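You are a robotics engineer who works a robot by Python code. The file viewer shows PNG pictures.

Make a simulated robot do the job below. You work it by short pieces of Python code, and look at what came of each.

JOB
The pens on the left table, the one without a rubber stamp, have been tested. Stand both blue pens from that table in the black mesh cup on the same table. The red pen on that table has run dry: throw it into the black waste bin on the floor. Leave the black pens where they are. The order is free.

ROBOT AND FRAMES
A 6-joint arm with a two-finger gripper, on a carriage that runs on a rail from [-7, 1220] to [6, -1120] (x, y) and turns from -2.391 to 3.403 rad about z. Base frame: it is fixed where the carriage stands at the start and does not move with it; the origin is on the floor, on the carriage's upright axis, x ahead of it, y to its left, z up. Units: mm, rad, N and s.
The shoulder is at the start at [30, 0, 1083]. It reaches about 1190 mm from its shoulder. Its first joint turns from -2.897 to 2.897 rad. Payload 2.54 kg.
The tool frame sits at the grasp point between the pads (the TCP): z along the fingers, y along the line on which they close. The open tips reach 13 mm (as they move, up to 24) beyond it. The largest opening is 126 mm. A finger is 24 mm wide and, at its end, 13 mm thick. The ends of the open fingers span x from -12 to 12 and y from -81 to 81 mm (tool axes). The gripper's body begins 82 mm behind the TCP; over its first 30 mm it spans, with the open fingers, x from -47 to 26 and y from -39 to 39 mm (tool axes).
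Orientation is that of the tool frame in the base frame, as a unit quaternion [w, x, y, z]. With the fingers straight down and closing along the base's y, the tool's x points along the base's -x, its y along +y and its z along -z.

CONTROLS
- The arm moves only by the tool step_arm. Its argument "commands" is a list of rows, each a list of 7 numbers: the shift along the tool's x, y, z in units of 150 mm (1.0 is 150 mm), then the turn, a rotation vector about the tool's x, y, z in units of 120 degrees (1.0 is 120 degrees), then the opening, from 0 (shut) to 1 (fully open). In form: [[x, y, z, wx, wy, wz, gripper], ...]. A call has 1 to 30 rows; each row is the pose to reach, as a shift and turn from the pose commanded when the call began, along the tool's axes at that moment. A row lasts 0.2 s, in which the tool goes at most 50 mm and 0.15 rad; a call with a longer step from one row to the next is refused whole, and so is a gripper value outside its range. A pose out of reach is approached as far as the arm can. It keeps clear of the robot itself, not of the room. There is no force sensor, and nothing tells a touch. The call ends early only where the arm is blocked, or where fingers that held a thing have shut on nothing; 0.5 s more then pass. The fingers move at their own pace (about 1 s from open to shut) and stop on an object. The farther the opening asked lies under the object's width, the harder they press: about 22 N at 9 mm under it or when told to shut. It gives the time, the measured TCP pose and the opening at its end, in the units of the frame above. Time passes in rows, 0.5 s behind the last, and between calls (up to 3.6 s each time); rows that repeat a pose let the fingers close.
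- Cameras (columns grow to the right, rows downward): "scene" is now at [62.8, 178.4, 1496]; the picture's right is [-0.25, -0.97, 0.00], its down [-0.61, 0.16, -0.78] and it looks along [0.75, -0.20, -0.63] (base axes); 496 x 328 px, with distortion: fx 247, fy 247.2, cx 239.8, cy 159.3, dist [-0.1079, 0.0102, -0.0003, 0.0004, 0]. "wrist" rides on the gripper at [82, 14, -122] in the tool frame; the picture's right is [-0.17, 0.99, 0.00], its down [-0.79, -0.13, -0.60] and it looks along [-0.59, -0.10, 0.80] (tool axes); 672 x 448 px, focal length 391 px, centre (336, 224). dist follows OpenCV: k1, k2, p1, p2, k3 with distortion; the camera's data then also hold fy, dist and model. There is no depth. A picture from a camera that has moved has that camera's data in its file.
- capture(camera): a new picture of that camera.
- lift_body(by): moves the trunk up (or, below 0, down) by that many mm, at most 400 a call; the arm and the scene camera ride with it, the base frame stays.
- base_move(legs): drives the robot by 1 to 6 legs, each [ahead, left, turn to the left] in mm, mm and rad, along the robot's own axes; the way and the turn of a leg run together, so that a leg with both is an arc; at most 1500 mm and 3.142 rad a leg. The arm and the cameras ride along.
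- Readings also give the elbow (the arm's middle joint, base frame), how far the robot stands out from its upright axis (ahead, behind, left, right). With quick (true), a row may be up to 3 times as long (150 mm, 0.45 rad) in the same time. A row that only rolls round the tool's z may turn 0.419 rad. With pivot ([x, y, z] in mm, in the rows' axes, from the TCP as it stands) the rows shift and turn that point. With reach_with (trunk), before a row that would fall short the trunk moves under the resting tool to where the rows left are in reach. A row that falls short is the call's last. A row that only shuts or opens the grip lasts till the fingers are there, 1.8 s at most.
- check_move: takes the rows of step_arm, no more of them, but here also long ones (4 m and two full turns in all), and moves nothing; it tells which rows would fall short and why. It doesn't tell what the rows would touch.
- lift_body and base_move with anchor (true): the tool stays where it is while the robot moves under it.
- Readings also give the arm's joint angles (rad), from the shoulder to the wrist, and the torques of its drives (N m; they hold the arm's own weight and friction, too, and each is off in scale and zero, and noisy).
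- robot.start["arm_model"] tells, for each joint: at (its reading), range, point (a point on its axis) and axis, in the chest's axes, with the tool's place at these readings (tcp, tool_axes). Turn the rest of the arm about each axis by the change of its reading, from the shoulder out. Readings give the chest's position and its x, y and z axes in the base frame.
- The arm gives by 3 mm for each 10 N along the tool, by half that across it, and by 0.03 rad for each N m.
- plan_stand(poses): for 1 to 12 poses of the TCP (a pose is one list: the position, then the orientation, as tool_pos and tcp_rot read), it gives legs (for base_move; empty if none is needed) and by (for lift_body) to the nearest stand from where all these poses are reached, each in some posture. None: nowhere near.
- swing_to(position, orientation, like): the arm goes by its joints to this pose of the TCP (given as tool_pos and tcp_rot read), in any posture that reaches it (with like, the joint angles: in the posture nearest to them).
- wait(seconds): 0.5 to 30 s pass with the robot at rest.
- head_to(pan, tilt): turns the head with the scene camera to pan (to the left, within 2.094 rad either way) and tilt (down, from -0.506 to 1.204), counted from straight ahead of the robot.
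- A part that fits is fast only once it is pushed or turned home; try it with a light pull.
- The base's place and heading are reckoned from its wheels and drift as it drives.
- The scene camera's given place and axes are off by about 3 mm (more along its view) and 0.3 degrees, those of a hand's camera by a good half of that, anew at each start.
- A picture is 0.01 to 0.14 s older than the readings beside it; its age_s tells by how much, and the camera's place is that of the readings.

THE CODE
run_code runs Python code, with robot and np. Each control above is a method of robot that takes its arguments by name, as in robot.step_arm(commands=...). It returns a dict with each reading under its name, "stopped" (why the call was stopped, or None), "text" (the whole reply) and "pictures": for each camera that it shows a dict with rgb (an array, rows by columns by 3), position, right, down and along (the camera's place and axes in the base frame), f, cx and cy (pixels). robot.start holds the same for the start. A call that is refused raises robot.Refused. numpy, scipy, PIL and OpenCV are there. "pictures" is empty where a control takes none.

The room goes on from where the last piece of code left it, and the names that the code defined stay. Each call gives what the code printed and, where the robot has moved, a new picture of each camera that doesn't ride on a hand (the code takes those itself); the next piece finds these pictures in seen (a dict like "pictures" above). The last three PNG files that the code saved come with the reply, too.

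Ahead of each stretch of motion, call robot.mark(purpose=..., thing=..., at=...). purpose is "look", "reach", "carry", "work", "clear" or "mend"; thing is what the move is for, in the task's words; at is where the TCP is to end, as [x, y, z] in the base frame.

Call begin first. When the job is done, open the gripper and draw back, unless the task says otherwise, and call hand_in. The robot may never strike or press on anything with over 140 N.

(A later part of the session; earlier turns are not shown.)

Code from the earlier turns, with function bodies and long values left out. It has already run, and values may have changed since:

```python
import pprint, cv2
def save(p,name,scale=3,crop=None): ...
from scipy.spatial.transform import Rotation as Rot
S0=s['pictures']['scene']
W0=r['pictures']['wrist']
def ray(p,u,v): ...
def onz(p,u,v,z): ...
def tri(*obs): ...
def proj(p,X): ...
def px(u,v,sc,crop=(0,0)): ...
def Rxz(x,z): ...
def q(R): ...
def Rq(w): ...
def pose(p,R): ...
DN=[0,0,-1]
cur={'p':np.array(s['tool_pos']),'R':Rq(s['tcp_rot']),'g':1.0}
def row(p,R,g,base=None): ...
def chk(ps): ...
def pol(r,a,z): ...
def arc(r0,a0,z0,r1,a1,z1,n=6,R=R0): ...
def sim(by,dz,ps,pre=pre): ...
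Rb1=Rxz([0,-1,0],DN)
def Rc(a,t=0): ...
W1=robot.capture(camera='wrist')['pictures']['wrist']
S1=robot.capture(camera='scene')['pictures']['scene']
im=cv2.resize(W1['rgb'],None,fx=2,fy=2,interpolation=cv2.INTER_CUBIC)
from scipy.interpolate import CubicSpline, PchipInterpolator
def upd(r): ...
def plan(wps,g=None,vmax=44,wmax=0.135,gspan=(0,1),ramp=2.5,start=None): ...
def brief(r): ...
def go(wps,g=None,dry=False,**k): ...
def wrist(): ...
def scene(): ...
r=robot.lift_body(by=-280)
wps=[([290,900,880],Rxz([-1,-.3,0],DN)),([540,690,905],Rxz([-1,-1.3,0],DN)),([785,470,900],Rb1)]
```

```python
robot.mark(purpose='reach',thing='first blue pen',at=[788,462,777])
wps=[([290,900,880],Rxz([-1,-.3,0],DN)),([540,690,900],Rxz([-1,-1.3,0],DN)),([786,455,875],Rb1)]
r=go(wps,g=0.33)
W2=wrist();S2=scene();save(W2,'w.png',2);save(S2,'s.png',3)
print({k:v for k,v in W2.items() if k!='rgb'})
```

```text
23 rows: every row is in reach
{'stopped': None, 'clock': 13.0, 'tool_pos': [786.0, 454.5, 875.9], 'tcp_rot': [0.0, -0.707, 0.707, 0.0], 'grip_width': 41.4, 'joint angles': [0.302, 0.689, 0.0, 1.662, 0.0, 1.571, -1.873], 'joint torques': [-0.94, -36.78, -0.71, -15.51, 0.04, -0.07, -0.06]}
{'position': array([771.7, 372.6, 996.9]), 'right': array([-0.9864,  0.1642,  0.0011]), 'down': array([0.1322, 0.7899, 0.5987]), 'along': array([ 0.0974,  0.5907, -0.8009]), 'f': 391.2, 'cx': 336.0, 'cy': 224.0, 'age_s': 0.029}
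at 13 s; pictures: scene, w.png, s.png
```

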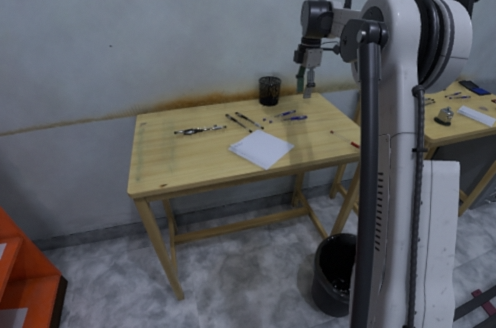

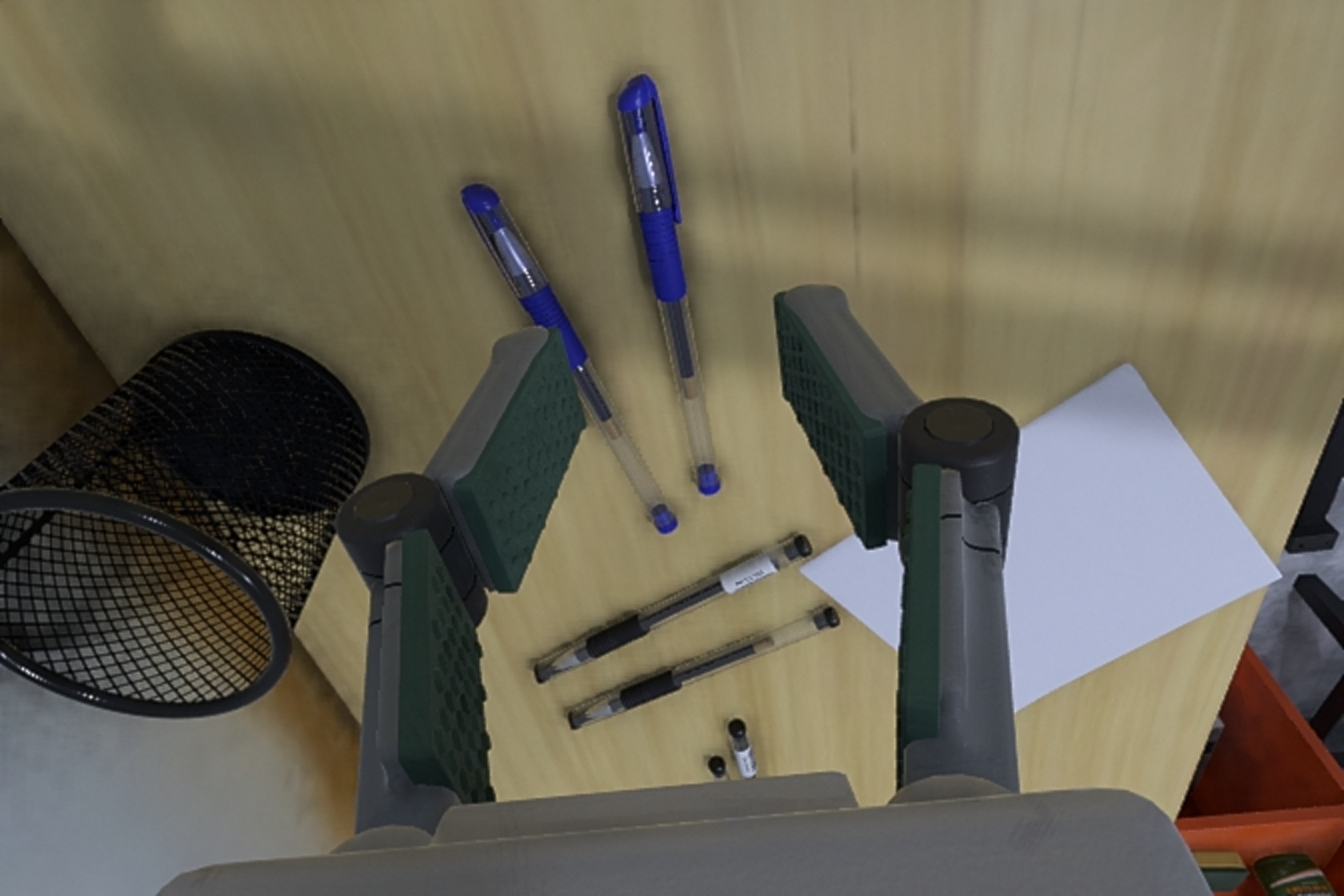

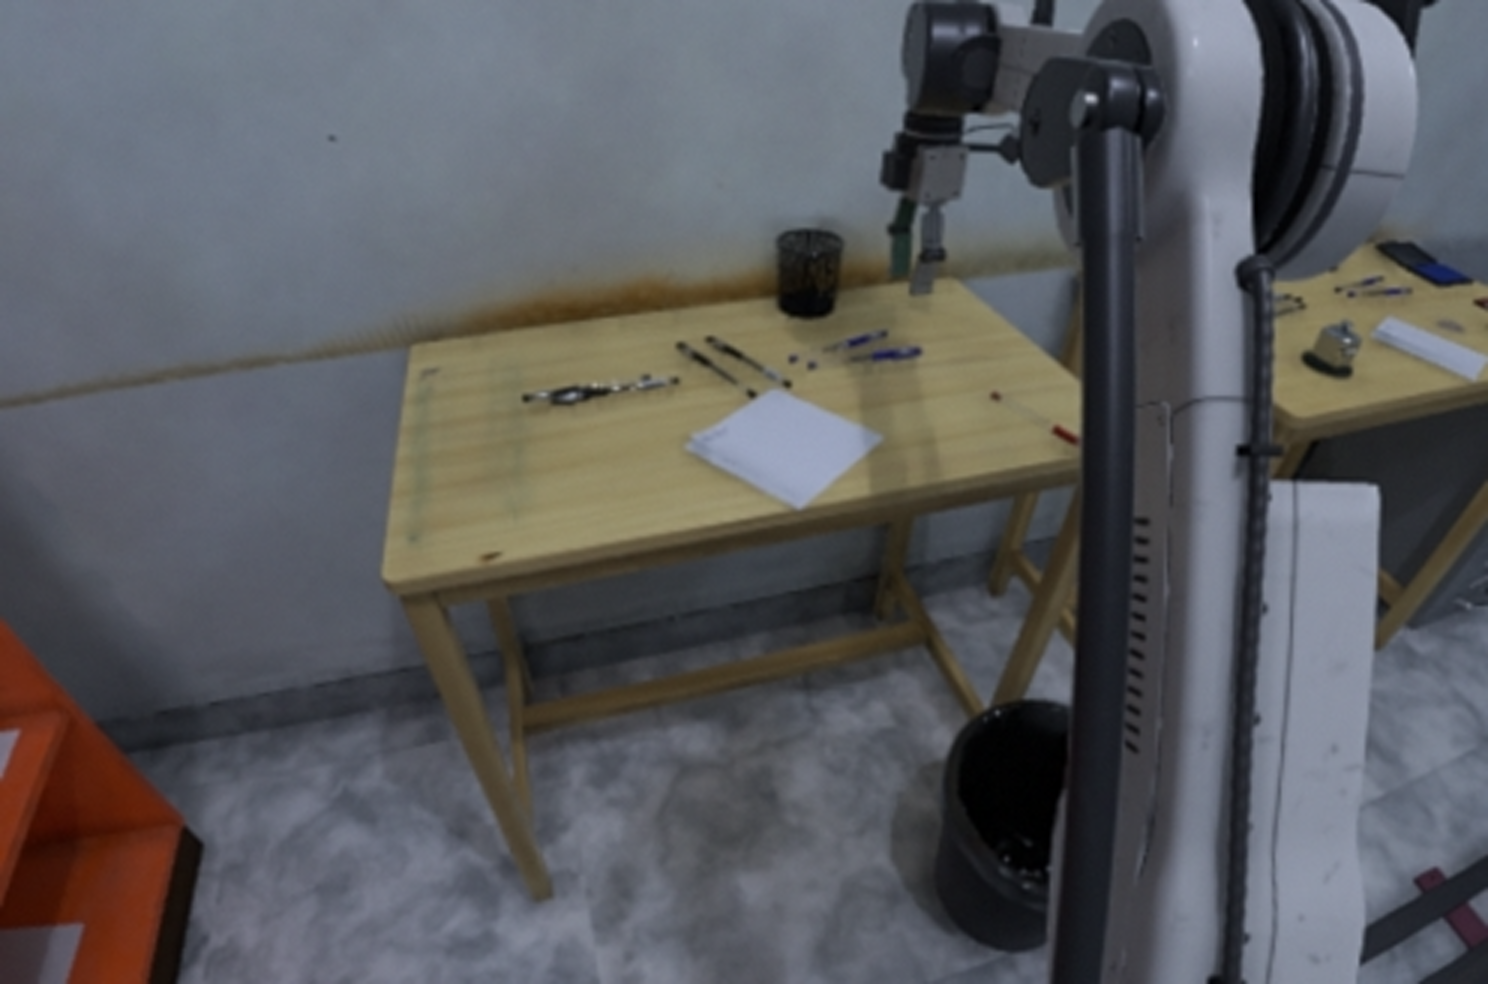

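```python
T2=dict(cur)
P=lambda u,v:px(u,v,2)
print('b1 tail',tri((W2,*P(709,483)),(W1,*P(391,776))))
print('b2 tail',tri((W2,*P(665,521)),(W1,*P(411,784))))
print('blk a',tri((W2,*P(802,546)),(W1,*P(416,758))))
print('blk b',tri((W2,*P(830,617)),(W1,*P(452,749))))
print('k1',tri((W2,*P(737,728)),(W1,*P(532,767)),(W0,*P(1157,704))))
print('paper1',tri((W2,*P(800,570)),(W1,*P(431,754))))
print('paper2',tri((W2,*P(1281,576)),(W1,*P(396,629))))
print('paper3',tri((W2,*P(1128,362)),(W0,*P(980,622))))
print('b1cap',tri((W2,*P(634,80)),(W0,*P(860,730))))
for z in (753,756,759):
    print(z,[onz(W2,*P(*a),z).round(1)[:2] for a in [(633,84),(656,212),(672,298),(710,492),(476,188),(536,297),(668,530)]])
def circ(pts):
    A=np.c_[2*pts[:,:2],np.ones(len(pts))];c=np.linalg.lstsq(A,(pts[:,:2]**2).sum(1),rcond=None)[0]
    rr=np.sqrt(c[2]+c[0]**2+c[1]**2);return c[:2].round(1),round(rr,1),np.std(np.linalg.norm(pts[:,:2]-c[:2],axis=1)).round(2)
rim2=[(10,501),(60,499),(120,511),(180,533),(240,571),(273,615),(281,650),(262,686),(220,705),(160,711),(100,701),(40,677),(5,653)]
for z in (842,846,850,854): print('rim',z,circ(np.array([onz(W2,*P(*a),z) for a in rim2])))
print('base',circ(np.array([onz(W2,*P(*a),754) for a in [(185,337),(225,330),(270,338),(320,365),(355,402),(370,440),(363,475)]])))
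def intool(W,T,u,v,ax,val):
    o,d=ray(W,u,v);o=T['R'].inv().apply(o-T['p']);d=T['R'].inv().apply(d);return (o+d*(val-o[ax])/d[ax]).round(1)
print('cam',T2['R'].inv().apply(W2['position']-T2['p']))
for a in [(775,295),(782,392),(868,548),(866,432)]: print('R finger',intool(W2,T2,*P(*a),1,20.7))
for a in [(558,329),(587,425),(516,590),(468,490)]: print('L finger',intool(W2,T2,*P(*a),1,-20.7))
save(W2,'a.png',5,(210,20,450,300))
```

```text
b1 tail (array([789.7, 568.1, 758.5]), [0.6, 0.6])
b2 tail (array([810.2, 585. , 758.4]), [0.5, 0.5])
blk a (array([756.8, 610.2, 758.4]), [2.1, 2.1])
blk b (array([746.9, 656.8, 758.2]), [1.8, 1.8])
k1 (array([797.8, 737.3, 757.4]), [1.7, 1.7, 1.5])
paper1 (array([758. , 627.3, 754.9]), [1.4, 1.4])
paper2 (array([547.9, 667. , 753.8]), [1.2, 1.2])
paper3 (array([633.8, 542.6, 754.3]), [1.9, 1.9])
b1cap (array([790.3, 421.8, 757.7]), [2.7, 2.7])
753 [array([791., 421.]), array([791.1, 459.2]), array([791. , 489.4]), array([790. , 576.8]), array([845.1, 442.4]), array([836.6, 481.4]), array([810.3, 594.5])]
756 [array([790.8, 420.4]), array([790.9, 458.1]), array([790.8, 488. ]), array([789.7, 574.2]), array([844.2, 441.6]), array([835.8, 480.1]), array([809.8, 591.8])]
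759 [array([790.6, 419.8]), array([790.7, 457. ]), array([790.6, 486.5]), array([789.5, 571.7]), array([843.3, 440.7]), array([835. , 478.7]), array([809.3, 589.1])]
rim 842 (array([961.5, 521.3]), np.float64(45.8), np.float64(0.48))
rim 846 (array([956.6, 517.4]), np.float64(44.6), np.float64(0.47))
rim 850 (array([951.7, 513.6]), np.float64(43.4), np.float64(0.46))
rim 854 (array([946.8, 509.7]), np.float64(42.2), np.float64(0.44))
base (array([954.5, 515.9]), np.float64(41.2), np.float64(0.2))
cam [  81.9   14.3 -121. ]
R finger [ 31.2  20.7 -19.3]
R finger [ 10.9  20.7 -13.4]
R finger [ 46.5  20.7 -85.9]
R finger [ 55.6  20.7 -86.1]
L finger [ 11.4 -20.7  20. ]
L finger [-13.6 -20.7  21.5]
L finger [  4.9 -20.7 -44.9]
L finger [ 24.9 -20.7 -46.7]
at 13 s; pictures: a.png
```

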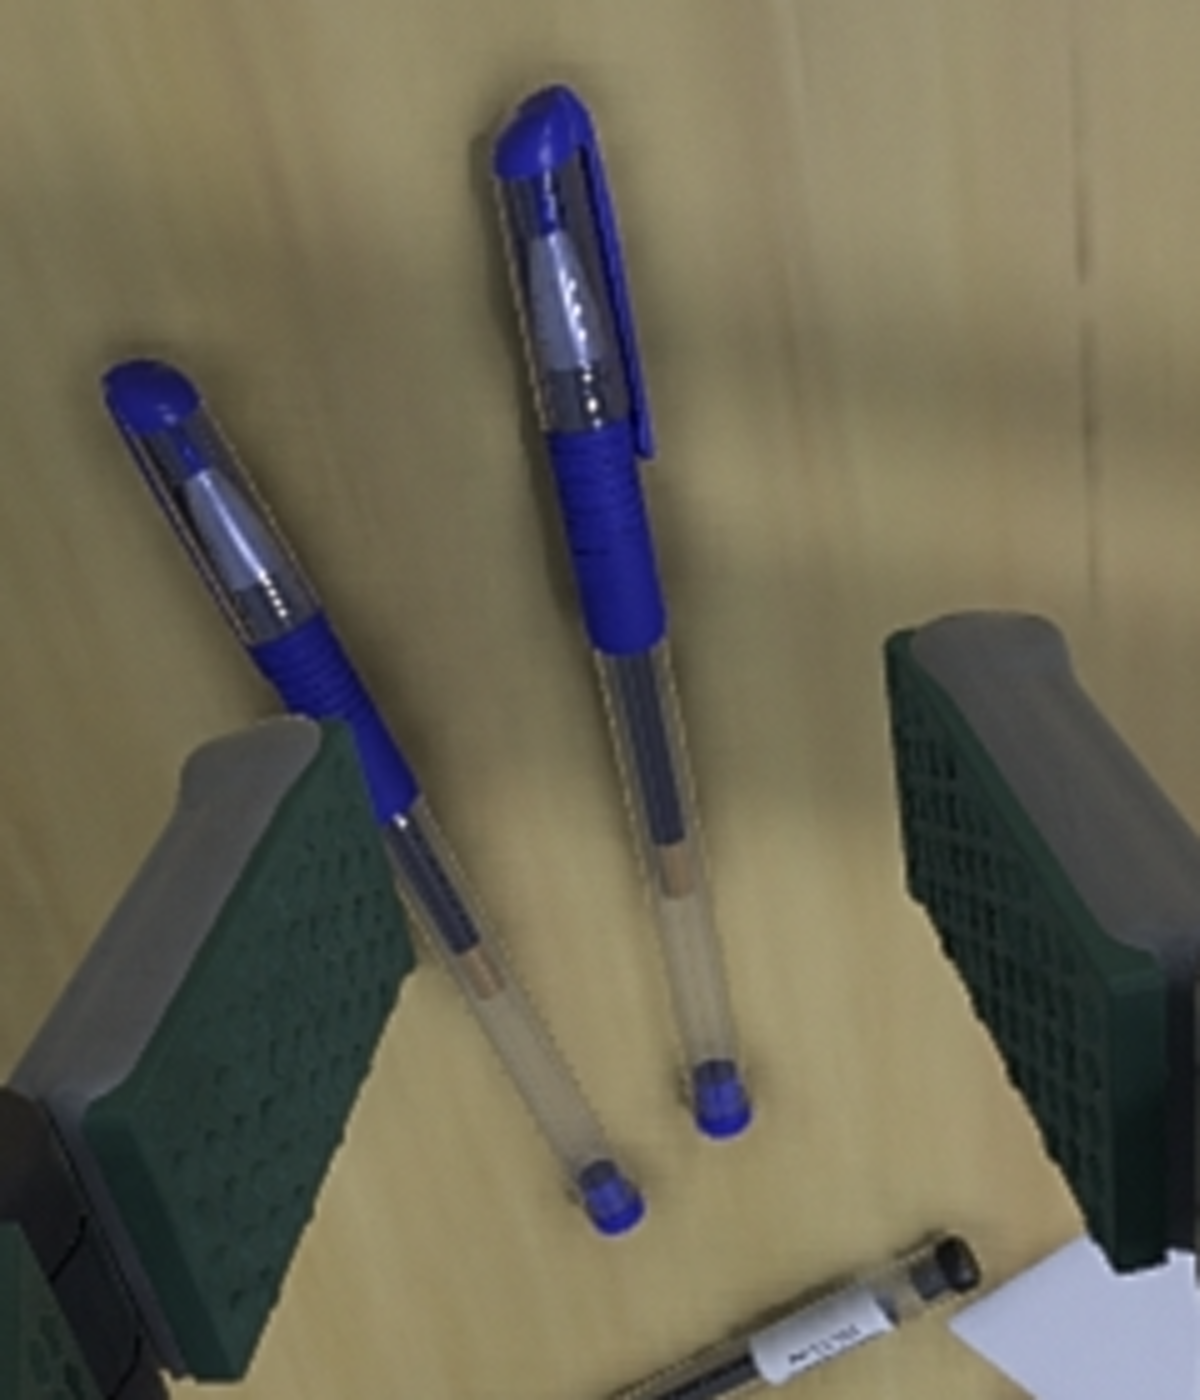

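```python
robot.mark(purpose='reach',thing='first blue pen',at=[791,473,778])
r=go([([791,472,815],Rb1),([791.3,473,778.5],Rb1)],g=0.21,gspan=(0,.6),vmax=30)
W3=wrist();T3=dict(cur);save(W3,'w.png',2)
```

```text
6 rows: every row is in reach
{'stopped': None, 'clock': 14.7, 'tool_pos': [791.7, 473.7, 778.1], 'tcp_rot': [0.001, -0.707, 0.707, -0.001], 'grip_width': 25.2, 'joint angles': [0.278, 0.733, 0.0, 1.869, 0.0, 1.569, -1.847], 'joint torques': [-0.47, -36.1, -0.85, -15.24, 0.12, 0.04, -0.18]}
at 15 s; pictures: scene, w.png
```

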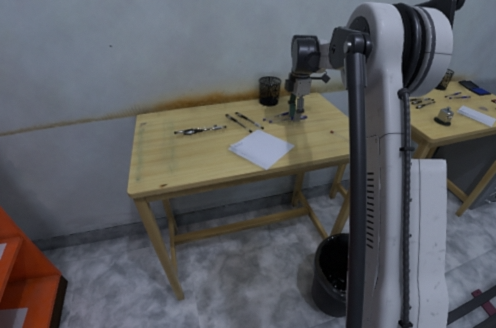

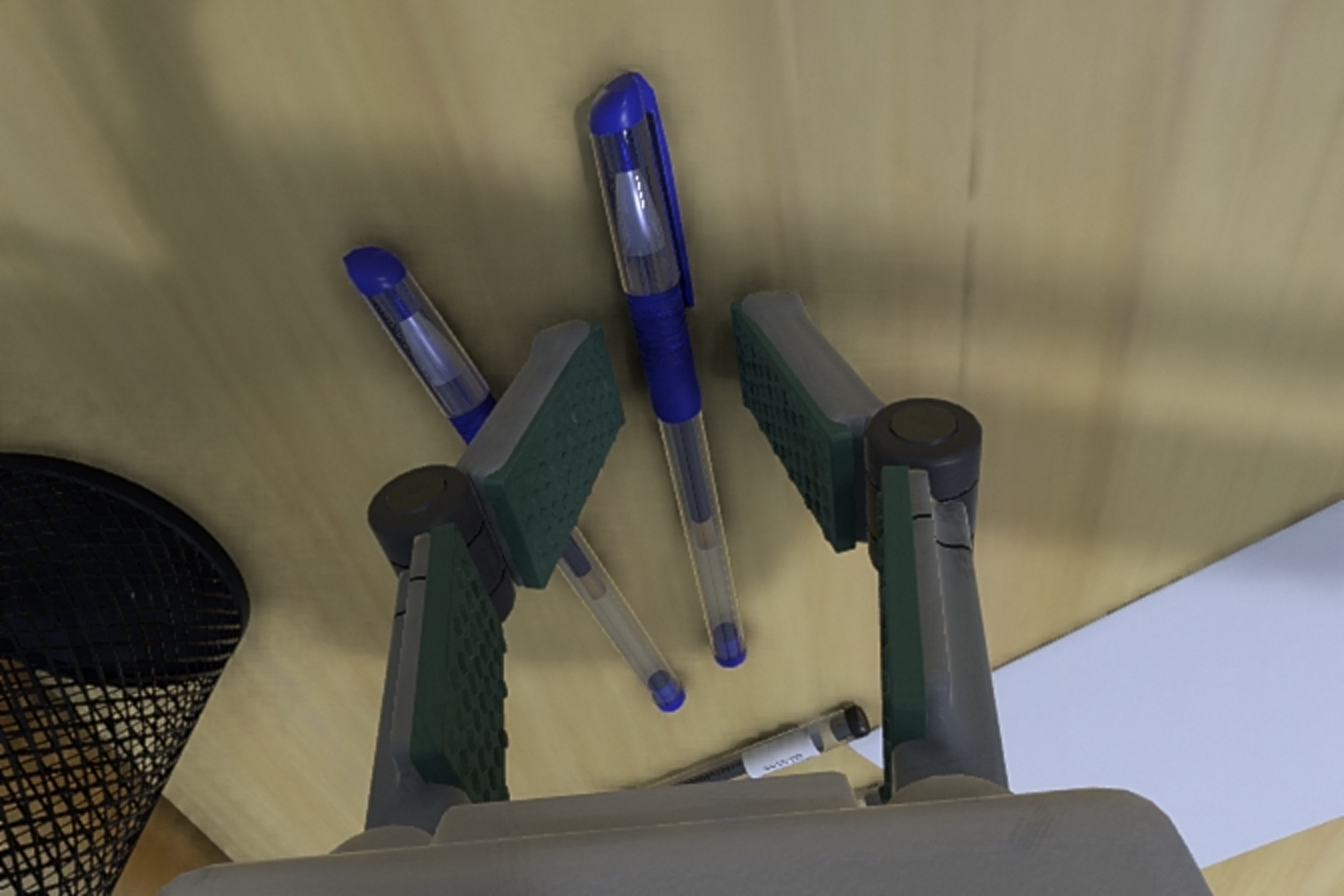

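```python
def blob(W,u,v,rad=9):
    u,v=P(u,v);im=W['rgb'].astype(float);x0,y0=int(u-rad),int(v-rad)
    c=im[y0:y0+2*rad+1,x0:x0+2*rad+1];m=np.clip((c[...,2]-c[...,0]+20)/40,0,1)
    yy,xx=np.mgrid[:m.shape[0],:m.shape[1]];return (m*xx).sum()/m.sum()+x0,(m*yy).sum()/m.sum()+y0
print('b1 tail',tri((W2,*blob(W2,708,480,11)),(W3,*blob(W3,728,646,14))))
print('b2 tail',tri((W2,*blob(W2,664,519,11)),(W3,*blob(W3,666,692,14))))
print('b2 cap',tri((W2,*blob(W2,480,198,11)),(W3,*blob(W3,374,270,18))))
print('paper1',tri((W2,*P(800,570)),(W3,*P(846,744))))
print('blk',tri((W2,*P(803,546)),(W3,*P(857,720))))
print('grain',tri((W2,*P(853,140)),(W3,*P(971,180))))
print(W3['position'],T3['R'].inv().apply(W3['position']-T3['p']))
for a,x in [((731,305),12),((742,402),-12),((601,324),12),((625,420),-12)]: print('finger',intool(W3,T3,*P(*a),0,x))
save(W3,'a.png',6,(240,120,440,260))
```

```text
b1 tail (array([790.1, 566.1, 758.4]), [0.5, 0.5])
b2 tail (array([810.6, 582.6, 759.3]), [0.6, 0.6])
b2 cap (array([841.8, 444.2, 762.8]), [0.3, 0.3])
paper1 (array([758.2, 627.4, 753.4]), [1.3, 1.3])
blk (array([755.5, 609.5, 756.9]), [0.6, 0.6])
grain (array([728.4, 449.3, 748.5]), [0.8, 0.8])
[776.9 392.9 899.6] [  80.8          14.45623567 -121.54138081]
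finger [12.  14.5 15.7]
finger [-12.   14.1  17.9]
finger [ 12.  -11.1  16. ]
finger [-12.  -11.3  17.2]
at 15 s; pictures: a.png
```

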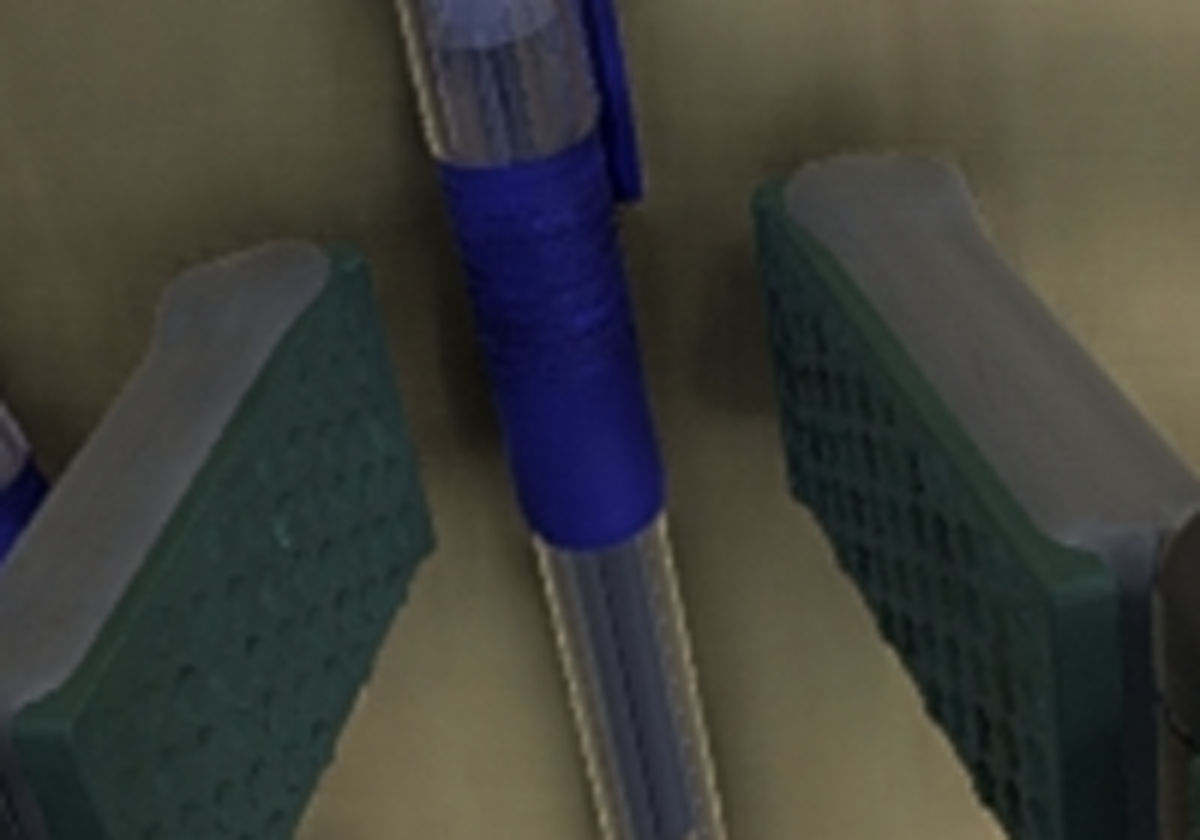

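```python
robot.mark(purpose='reach',thing='first blue pen',at=[792,473.5,773.5])
p=cur['p']+[0.3,0,-4.6]
r=robot.step_arm(commands=[row(p,cur['R'],.17),row(p,cur['R'],0)]);upd(r);cur['g']=0;brief(r)
W4=wrist();T4=dict(cur);save(W4,'w.png',2);save(W4,'a.png',6,(240,120,440,260))
```

```text
{'stopped': None, 'clock': 15.3, 'tool_pos': [790.9, 473.6, 774.7], 'tcp_rot': [0.001, -0.707, 0.707, -0.001], 'grip_width': 9.4, 'joint angles': [0.278, 0.737, 0.0, 1.874, 0.0, 1.569, -1.847], 'joint torques': [-0.39, -35.66, -0.97, -13.87, 0.03, 0.16, -0.06]}
at 15 s; pictures: scene, w.png, a.png
```

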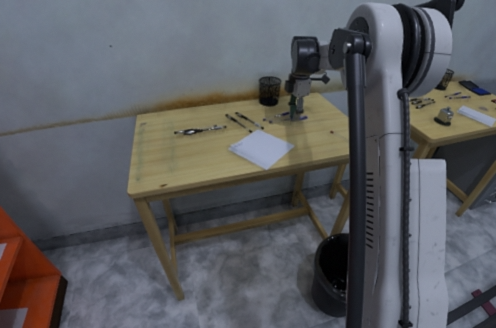

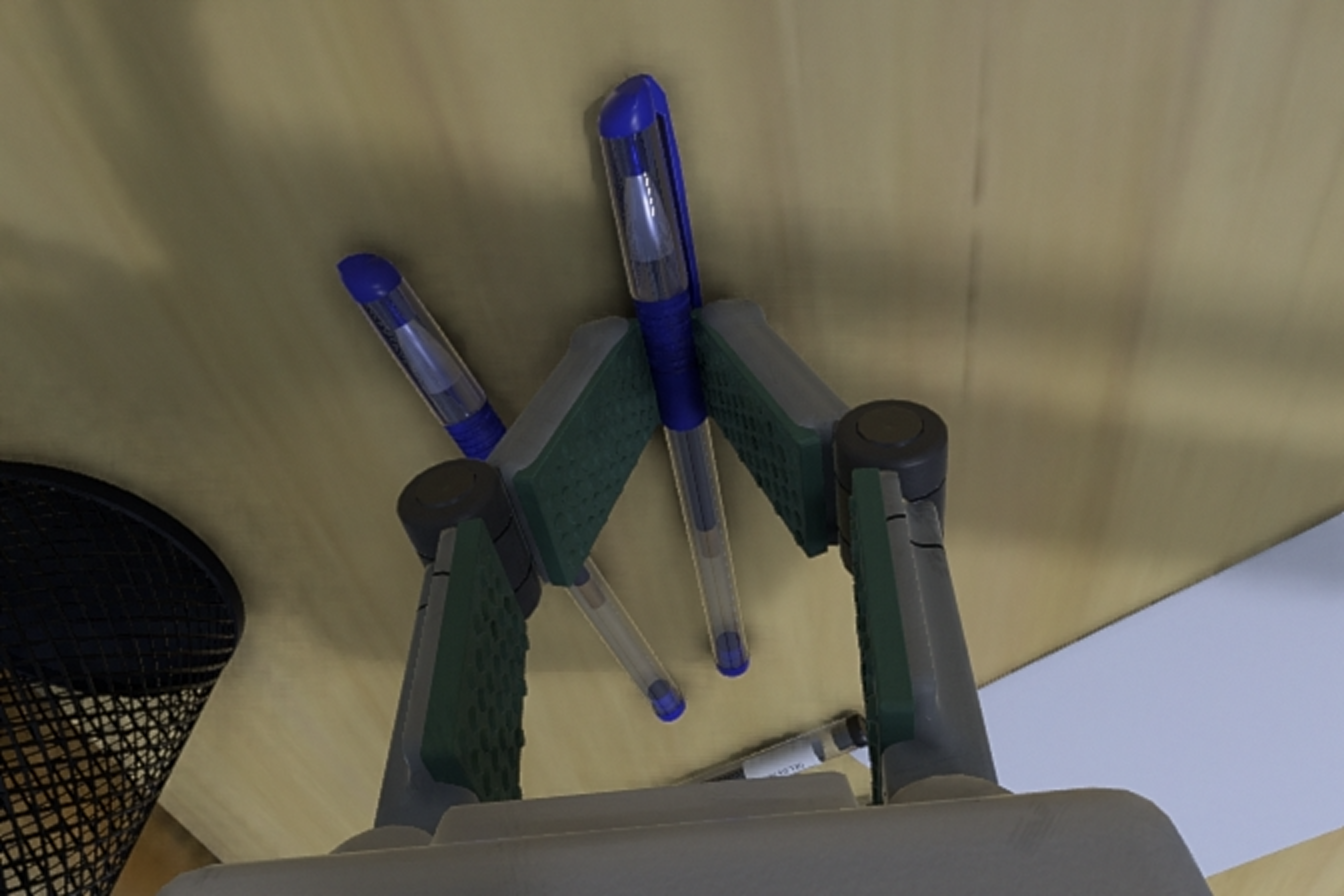

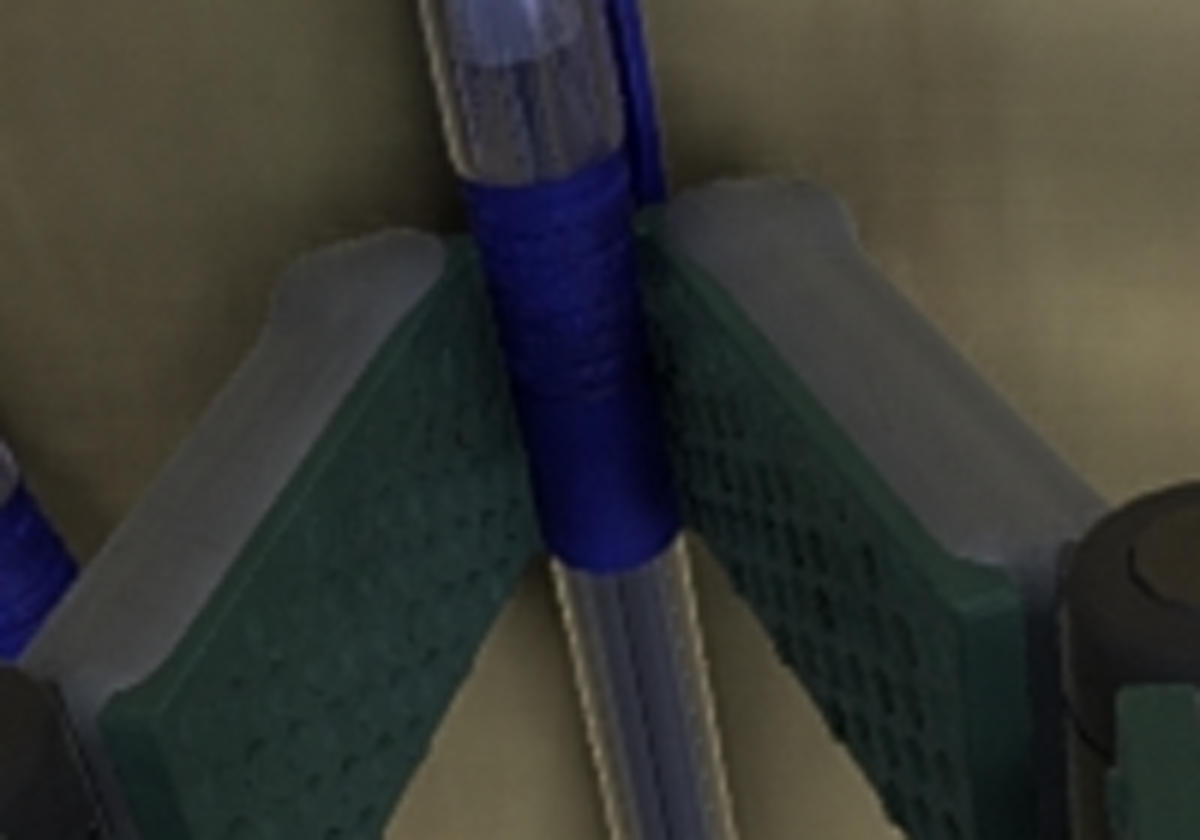

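```python
CUP=np.array([954.,515.])
def cuppose(yaw,tilt,fwd,side,zg,cup=None):
    c=CUP if cup is None else cup
    R=Rc(yaw,tilt);a=np.radians(yaw);f=np.array([np.cos(a),np.sin(a)]);l=np.array([-f[1],f[0]])
    gp=np.r_[c+fwd*f+side*l,zg];return gp-R.apply([0,1.5,16]),R
robot.mark(purpose='carry',thing='first blue pen to the mesh cup',at=[float(v) for v in cuppose(-60,20,14,0,859)[0].round()])
r=go([([791,473.6,830],Rb1)],vmax=30)
W5=wrist();T5=dict(cur);save(W5,'w.png',2)
print('table back edge',onz(W2,*P(0,215),753),onz(W2,*P(360,722),753))
```

```text
4 rows: every row is in reach
{'stopped': None, 'clock': 16.6, 'tool_pos': [791.3, 472.6, 829.2], 'tcp_rot': [0.001, -0.707, 0.707, -0.001], 'grip_width': 9.4, 'joint angles': [0.278, 0.705, 0.0, 1.765, 0.0, 1.569, -1.847], 'joint torques': [-0.29, -36.85, -0.72, -16.0, 0.1, -0.05, -0.1]}
table back edge [997.01110645 425.78818554 753.        ] [993.16412661 702.67435685 753.        ]
at 17 s; pictures: scene, w.png
```

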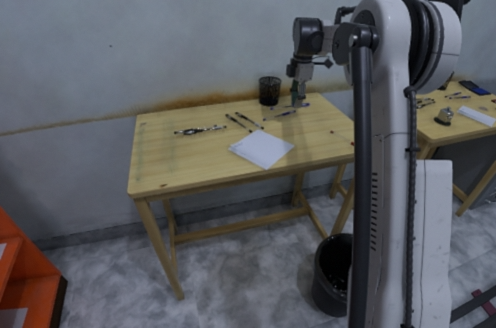

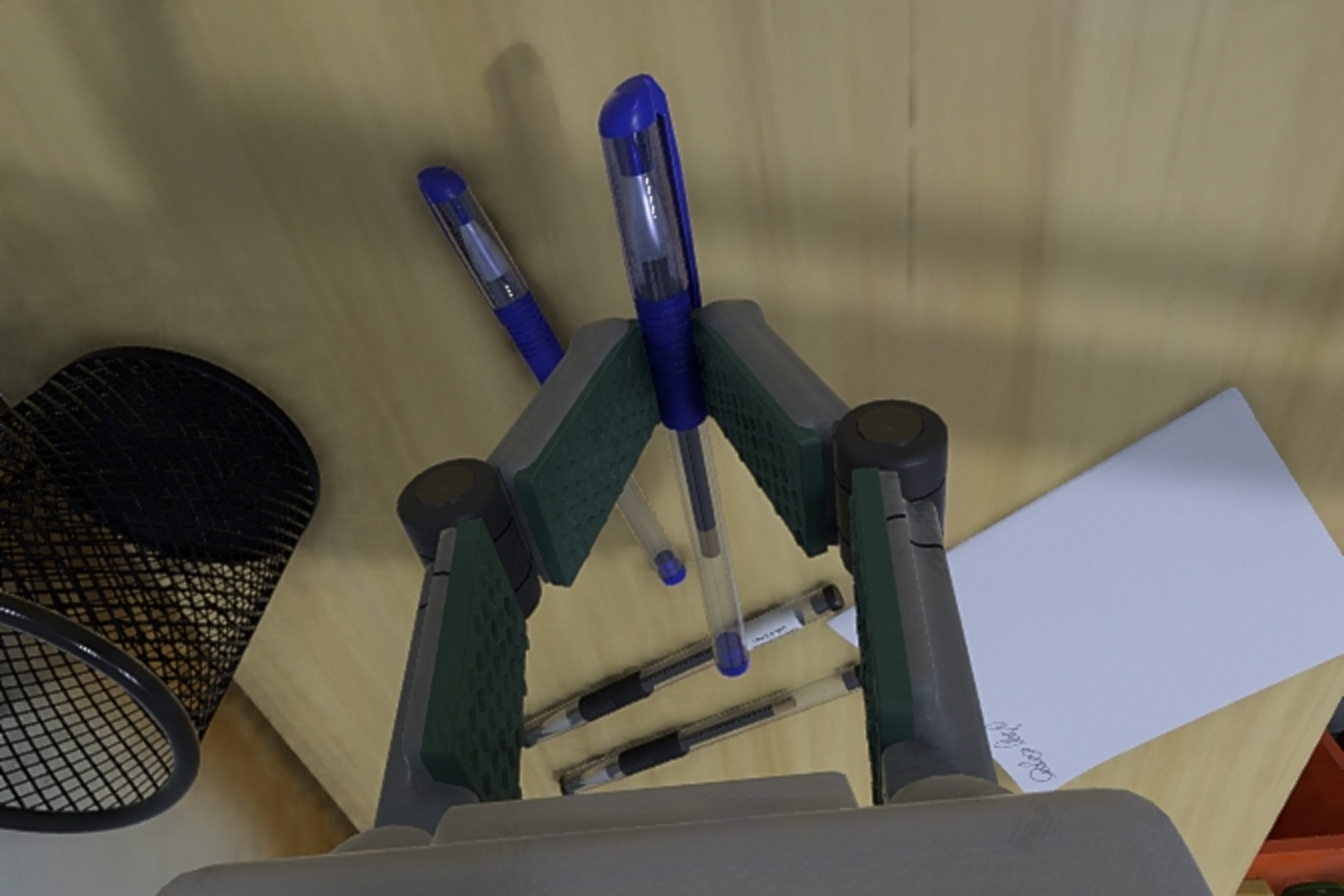

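```python
print('wall foot',onz(S2,*px(130,750,3),0).round(),onz(S2,*px(860,622,3),0).round())
pe,Re=cuppose(-60,20,14,0,859)
def slerp(Ra,Rb,t): return Ra*Rot.from_rotvec((Ra.inv()*Rb).as_rotvec()*t)
wps=[([835,490,925],slerp(cur['R'],Re,.42)),(pe+[0,0,115],Re)]
for p,R,g in plan(wps):
    t=p+R.apply([-100,1.5,16]);print(p.round(),t.round(),round(np.linalg.norm(t[:2]-CUP)))
    assert t[2]>872 or np.linalg.norm(t[:2]-CUP)>70
r=go(wps)
W6=wrist();T6=dict(cur);save(W6,'w.png',2);S6=scene();save(S6,'s.png',6,(170,0,380,150))
```

```text
wall foot [ 992. 1795.    0.] [966. 328.   0.]
[793. 474. 838.] [791. 573. 818.] 173
[799. 477. 858.] [794. 574. 830.] 171
[808. 481. 883.] [800. 574. 843.] 165
[820. 485. 905.] [808. 572. 854.] 156
[832. 489. 922.] [819. 569. 861.] 145
[847. 494. 936.] [832. 565. 865.] 132
[864. 498. 948.] [848. 560. 870.] 115
[883. 502. 960.] [868. 554. 874.] 94
[905. 507. 969.] [890. 547. 877.] 72
[928. 512. 976.] [915. 540. 880.] 46
[946. 515. 979.] [935. 535. 880.] 28
[955. 517. 979.] [944. 532. 880.] 20
12 rows: every row is in reach
{'stopped': None, 'clock': 19.4, 'tool_pos': [956.3, 517.9, 978.2], 'tcp_rot': [0.289, 0.708, -0.41, 0.497], 'grip_width': 9.4, 'joint angles': [-0.023, 0.771, 0.0, 1.728, -1.18, 1.107, -1.754], 'joint torques': [-1.05, -38.56, -0.94, -16.54, -1.08, -0.39, -0.12]}
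at 19 s; pictures: scene, w.png, s.png
```

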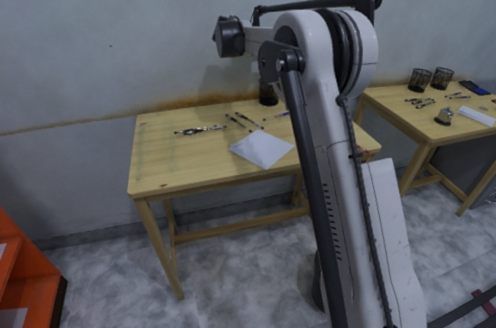

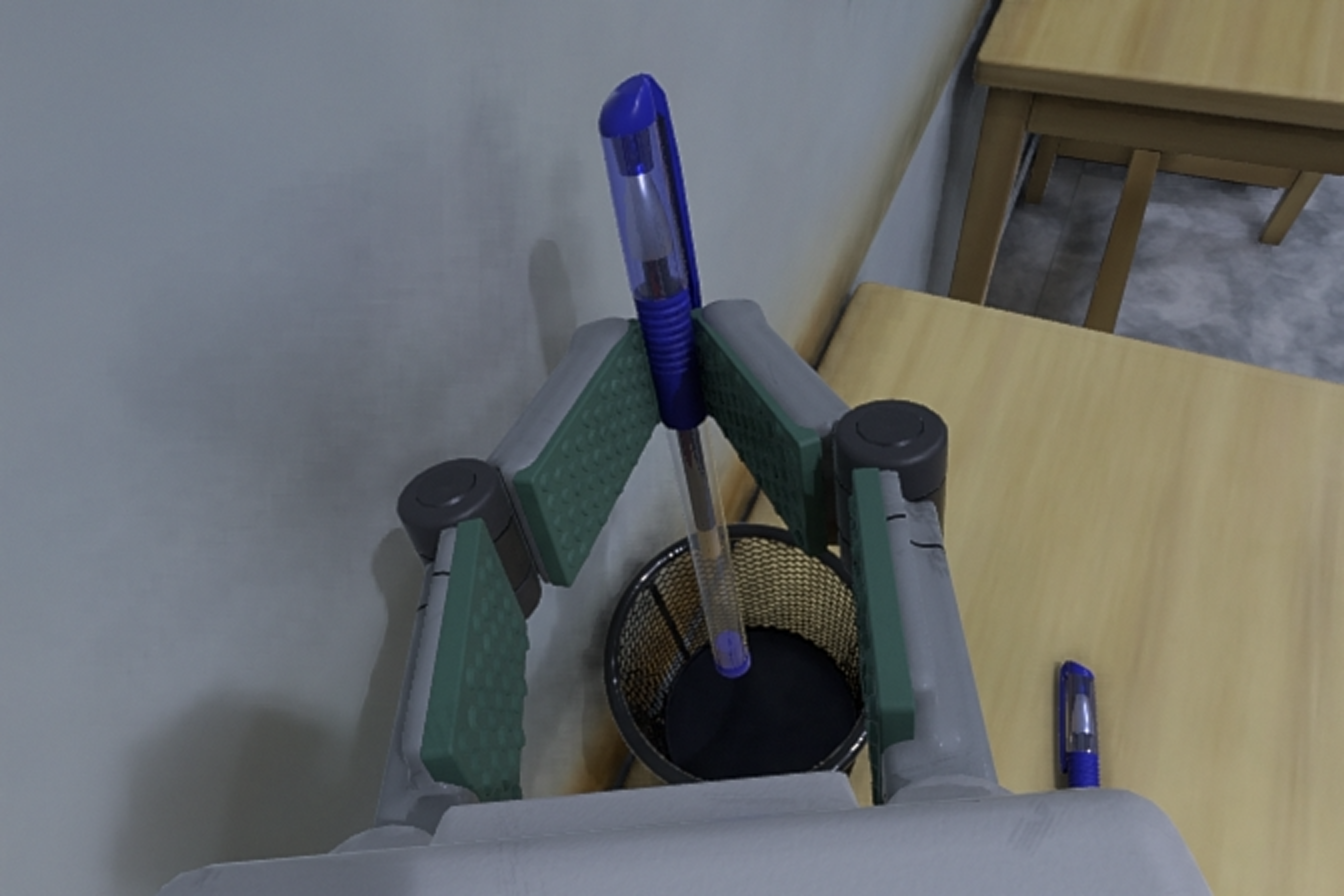

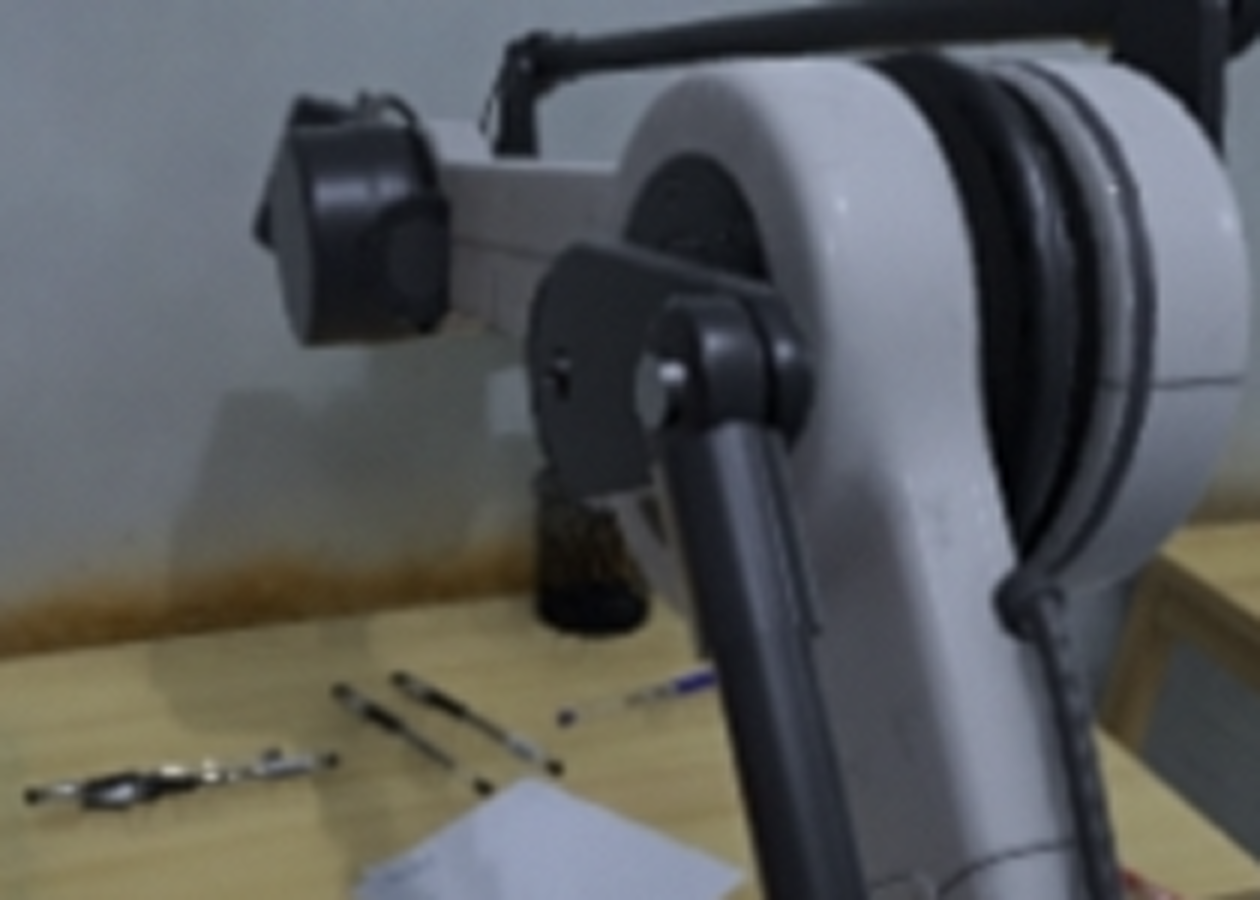

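```python
rim6=[(611,660),(620,615),(645,576),(680,547),(745,530),(785,535),(620,708),(645,748),(680,776),(845,752),(860,732)]
rim5=[(10,609),(60,628),(110,659),(155,699),(181,740),(183,775),(155,805),(100,820),(50,821),(10,818)]
for z in (845,848,851): print(z,[circ(np.array([onz(W,*P(*a),z) for a in rm])) for W,rm in((W2,rim2),(W5,rim5),(W6,rim6))])
for z in(14,16,18): print('pen in tool',intool(W6,T6,*P(628,84),2,z),intool(W6,T6,*P(733,668),2,z))
```

```text
845 [(array([957.9, 518.4]), np.float64(44.9), np.float64(0.47)), (array([958.9, 517.2]), np.float64(45.1), np.float64(0.33)), (array([953., 518.]), np.float64(44.0), np.float64(0.17))]
848 [(array([954.2, 515.5]), np.float64(44.0), np.float64(0.46)), (array([953.7, 513.6]), np.float64(43.8), np.float64(0.32)), (array([952.3, 518.8]), np.float64(43.4), np.float64(0.16))]
851 [(array([950.5, 512.6]), np.float64(43.1), np.float64(0.45)), (array([948.5, 510. ]), np.float64(42.5), np.float64(0.31)), (array([951.7, 519.7]), np.float64(42.9), np.float64(0.16))]
pen in tool [55.2  2.4 14. ] [-96.3   1.2  14. ]
pen in tool [54.8  2.2 16. ] [-98.9   1.   16. ]
pen in tool [54.4  2.1 18. ] [-101.6    0.8   18. ]
at 19 s; pictures: none, as the robot has not moved
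```

```python
CUP=np.array([953.5,517.5])
pe,Re=cuppose(-60,20,13,0,858)
r=go([(pe,Re)],vmax=28)
W7=wrist();save(W7,'w.png',2)
```

```text
7 rows: every row is in reach
{'stopped': None, 'clock': 21.3, 'tool_pos': [954.3, 520.0, 863.3], 'tcp_rot': [0.284, 0.713, -0.408, 0.495], 'grip_width': 9.4, 'joint angles': [-0.024, 0.841, 0.0, 1.958, -1.169, 1.103, -1.761], 'joint torques': [-0.37, -39.0, -1.07, -15.54, -1.15, -0.18, -0.17]}
at 21 s; pictures: scene, w.png
```

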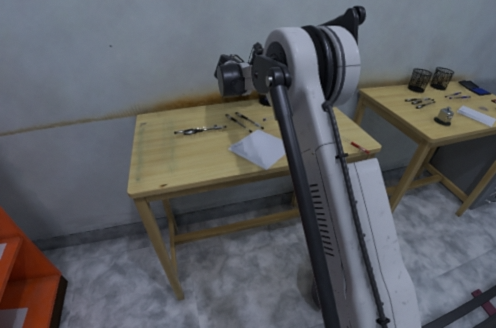

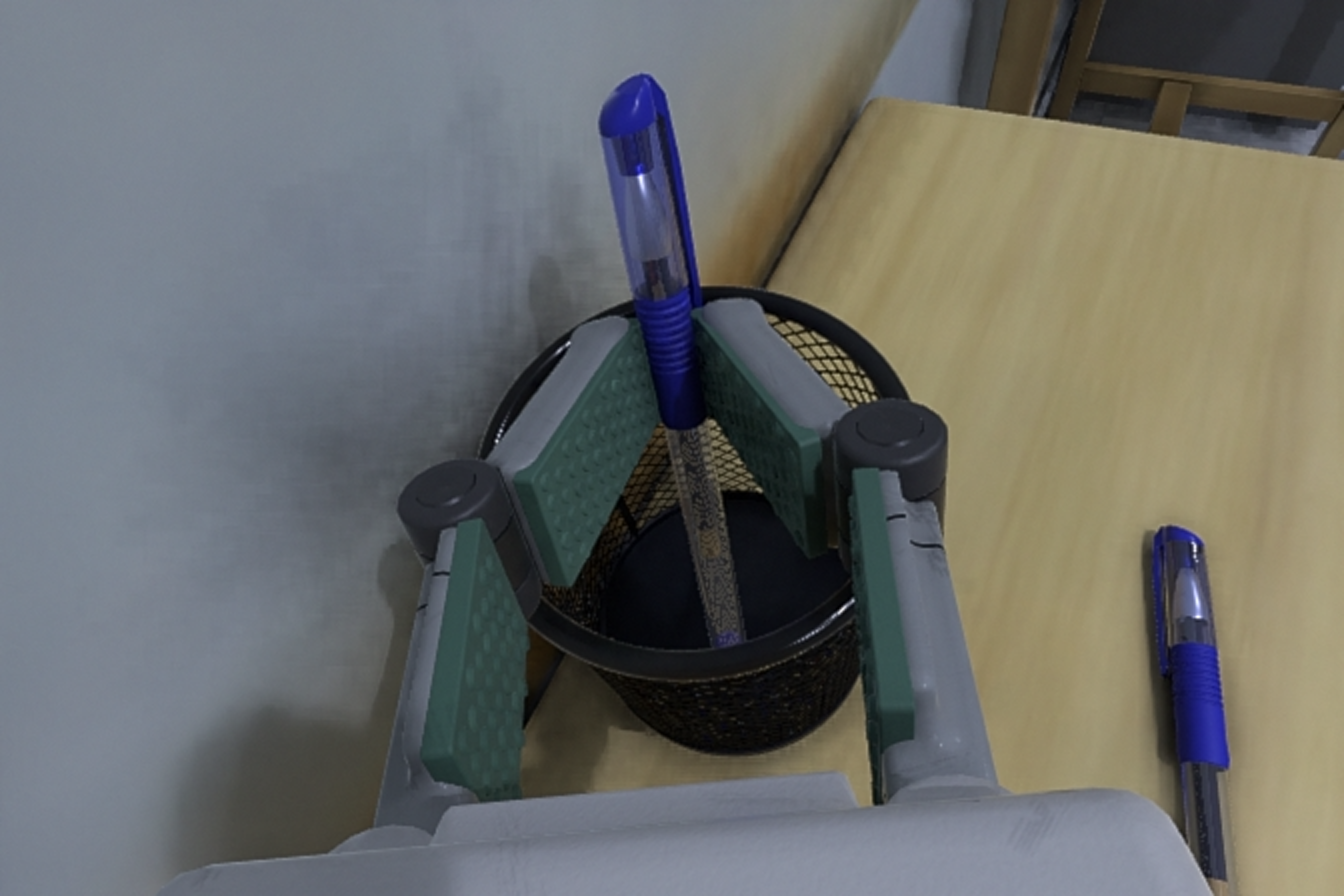

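```python
robot.mark(purpose='clear',thing='first blue pen in the mesh cup',at=[float(v) for v in cur['p']])
r=robot.step_arm(commands=[[0,0,0,0,0,0,.22]]);upd(r);cur['g']=.22;brief(r)
W8=wrist();save(W8,'w.png',2)
for W,pts in ((W5,[(437,174),(513,303),(674,580)]),(W3,[(364,254),(472,408),(671,705)]),(W2,[(476,188),(536,297),(668,530)]),(W7,[(1182,530),(1196,645),(1204,768),(1210,890)])):
    print([onz(W,*P(*a),758.5).round(1)[:2] for a in pts])
```

```text
{'stopped': None, 'clock': 22.1, 'tool_pos': [954.3, 520.0, 863.4], 'tcp_rot': [0.284, 0.713, -0.407, 0.495], 'grip_width': 26.5, 'joint angles': [-0.024, 0.84, 0.0, 1.958, -1.169, 1.1, -1.763], 'joint torques': [-0.23, -39.04, -1.0, -15.55, -1.08, -0.3, -0.1]}
[array([844.2, 441.1]), array([835.8, 477.1]), array([810.5, 588.4])]
[array([844.7, 441.6]), array([835.6, 478.7]), array([810.8, 590.6])]
[array([843.4, 440.9]), array([835.1, 479. ]), array([809.4, 589.5])]
[array([842.3, 443.1]), array([833.8, 476.6]), array([827.4, 507.9]), array([822.3, 534.9])]
at 22 s; pictures: scene, w.png
```

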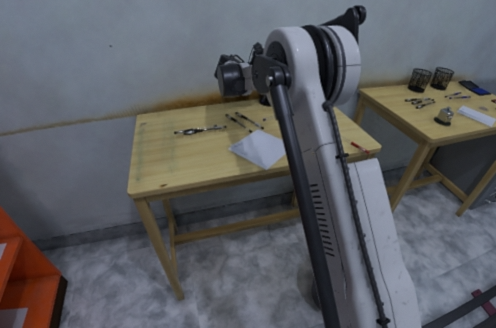

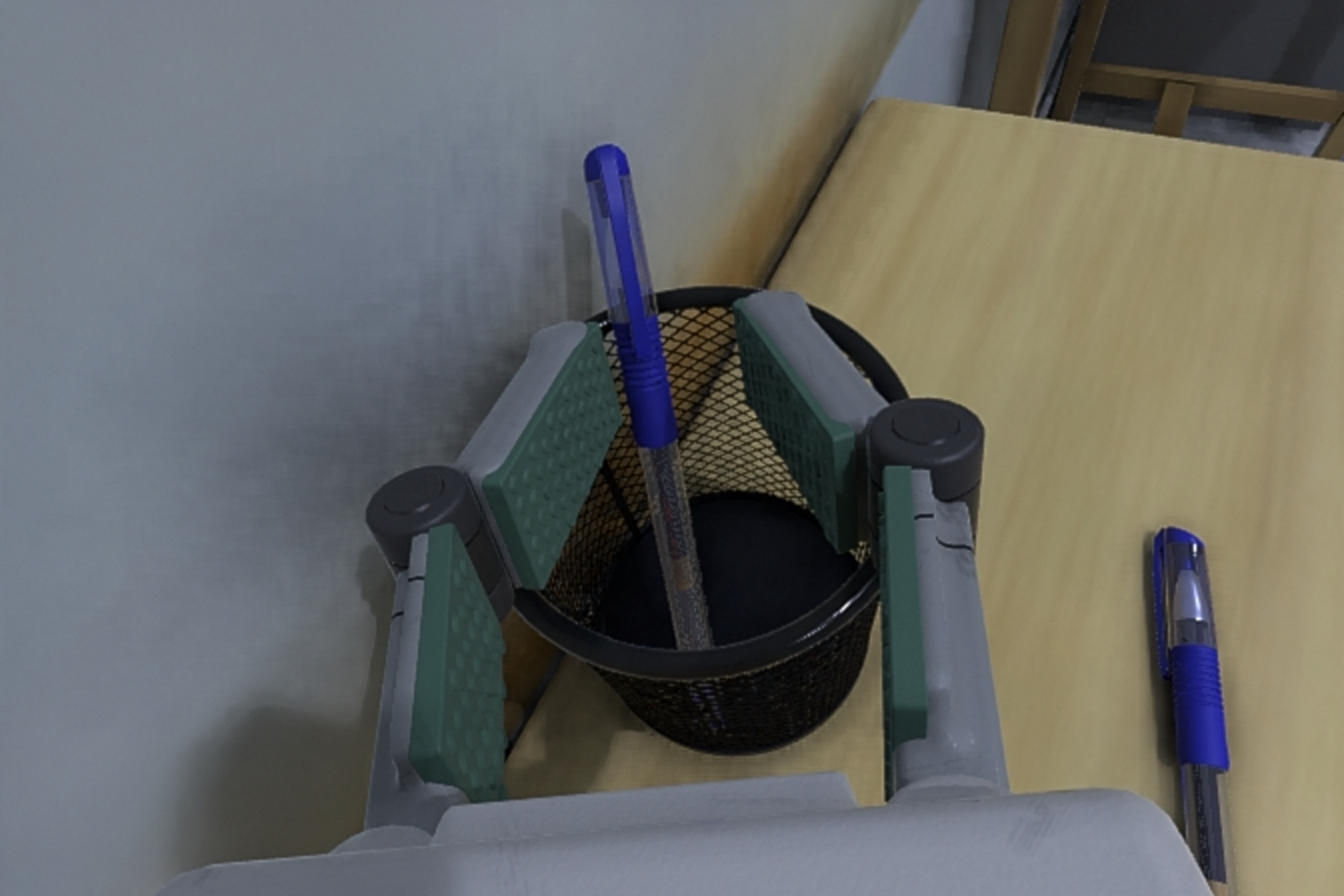

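```python
Rb2=Rxz([.2228,-.9749,0],DN);g2=np.array([833.2,495.1,774.3])
robot.mark(purpose='reach',thing='second blue pen',at=[float(v) for v in g2])
p1=cur['p']+cur['R'].apply([8,0,-30])+[0,0,8]
wps=[(p1,cur['R']),([880,528,892],slerp(cur['R'],Rb2,.55)),(g2+[0,0,60],Rb2),(g2+[0,0,25],Rb2)]
for p,R,g in plan(wps):
    pts=p+R.apply([[x,y,z] for x in(-14,14) for y,z in((-28,22),(28,22),(-45,-35),(45,-35))]+[[-47,y,-82] for y in(-39,39)])
    d=np.hypot(np.maximum(np.linalg.norm(pts[:,:2]-CUP,axis=1)-47,0),np.maximum(pts[:,2]-850,0));print(p.round(),d.min().round())
r=go(wps)
W9=wrist();T9=dict(cur);save(W9,'w.png',2)
```

```text
[950. 528. 873.] 2.0
[936. 542. 890.] 19.0
[919. 540. 891.] 19.0
[909. 538. 892.] 18.0
[901. 535. 892.] 18.0
[893. 533. 892.] 17.0
[885. 530. 892.] 17.0
[874. 526. 891.] 19.0
[864. 519. 887.] 22.0
[854. 512. 879.] 25.0
[843. 504. 867.] 35.0
[834. 496. 841.] 40.0
[833. 495. 812.] 31.0
[833. 495. 799.] 31.0
14 rows: every row is in reach
{'stopped': None, 'clock': 25.5, 'tool_pos': [831.9, 496.0, 799.5], 'tcp_rot': [0.001, 0.78, -0.626, 0.003], 'grip_width': 26.5, 'joint angles': [0.237, 0.805, 0.0, 1.761, -0.003, 1.567, -2.025], 'joint torques': [0.14, -38.16, -1.07, -15.56, 0.02, 0.03, -0.12]}
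at 25 s; pictures: scene, w.png
```

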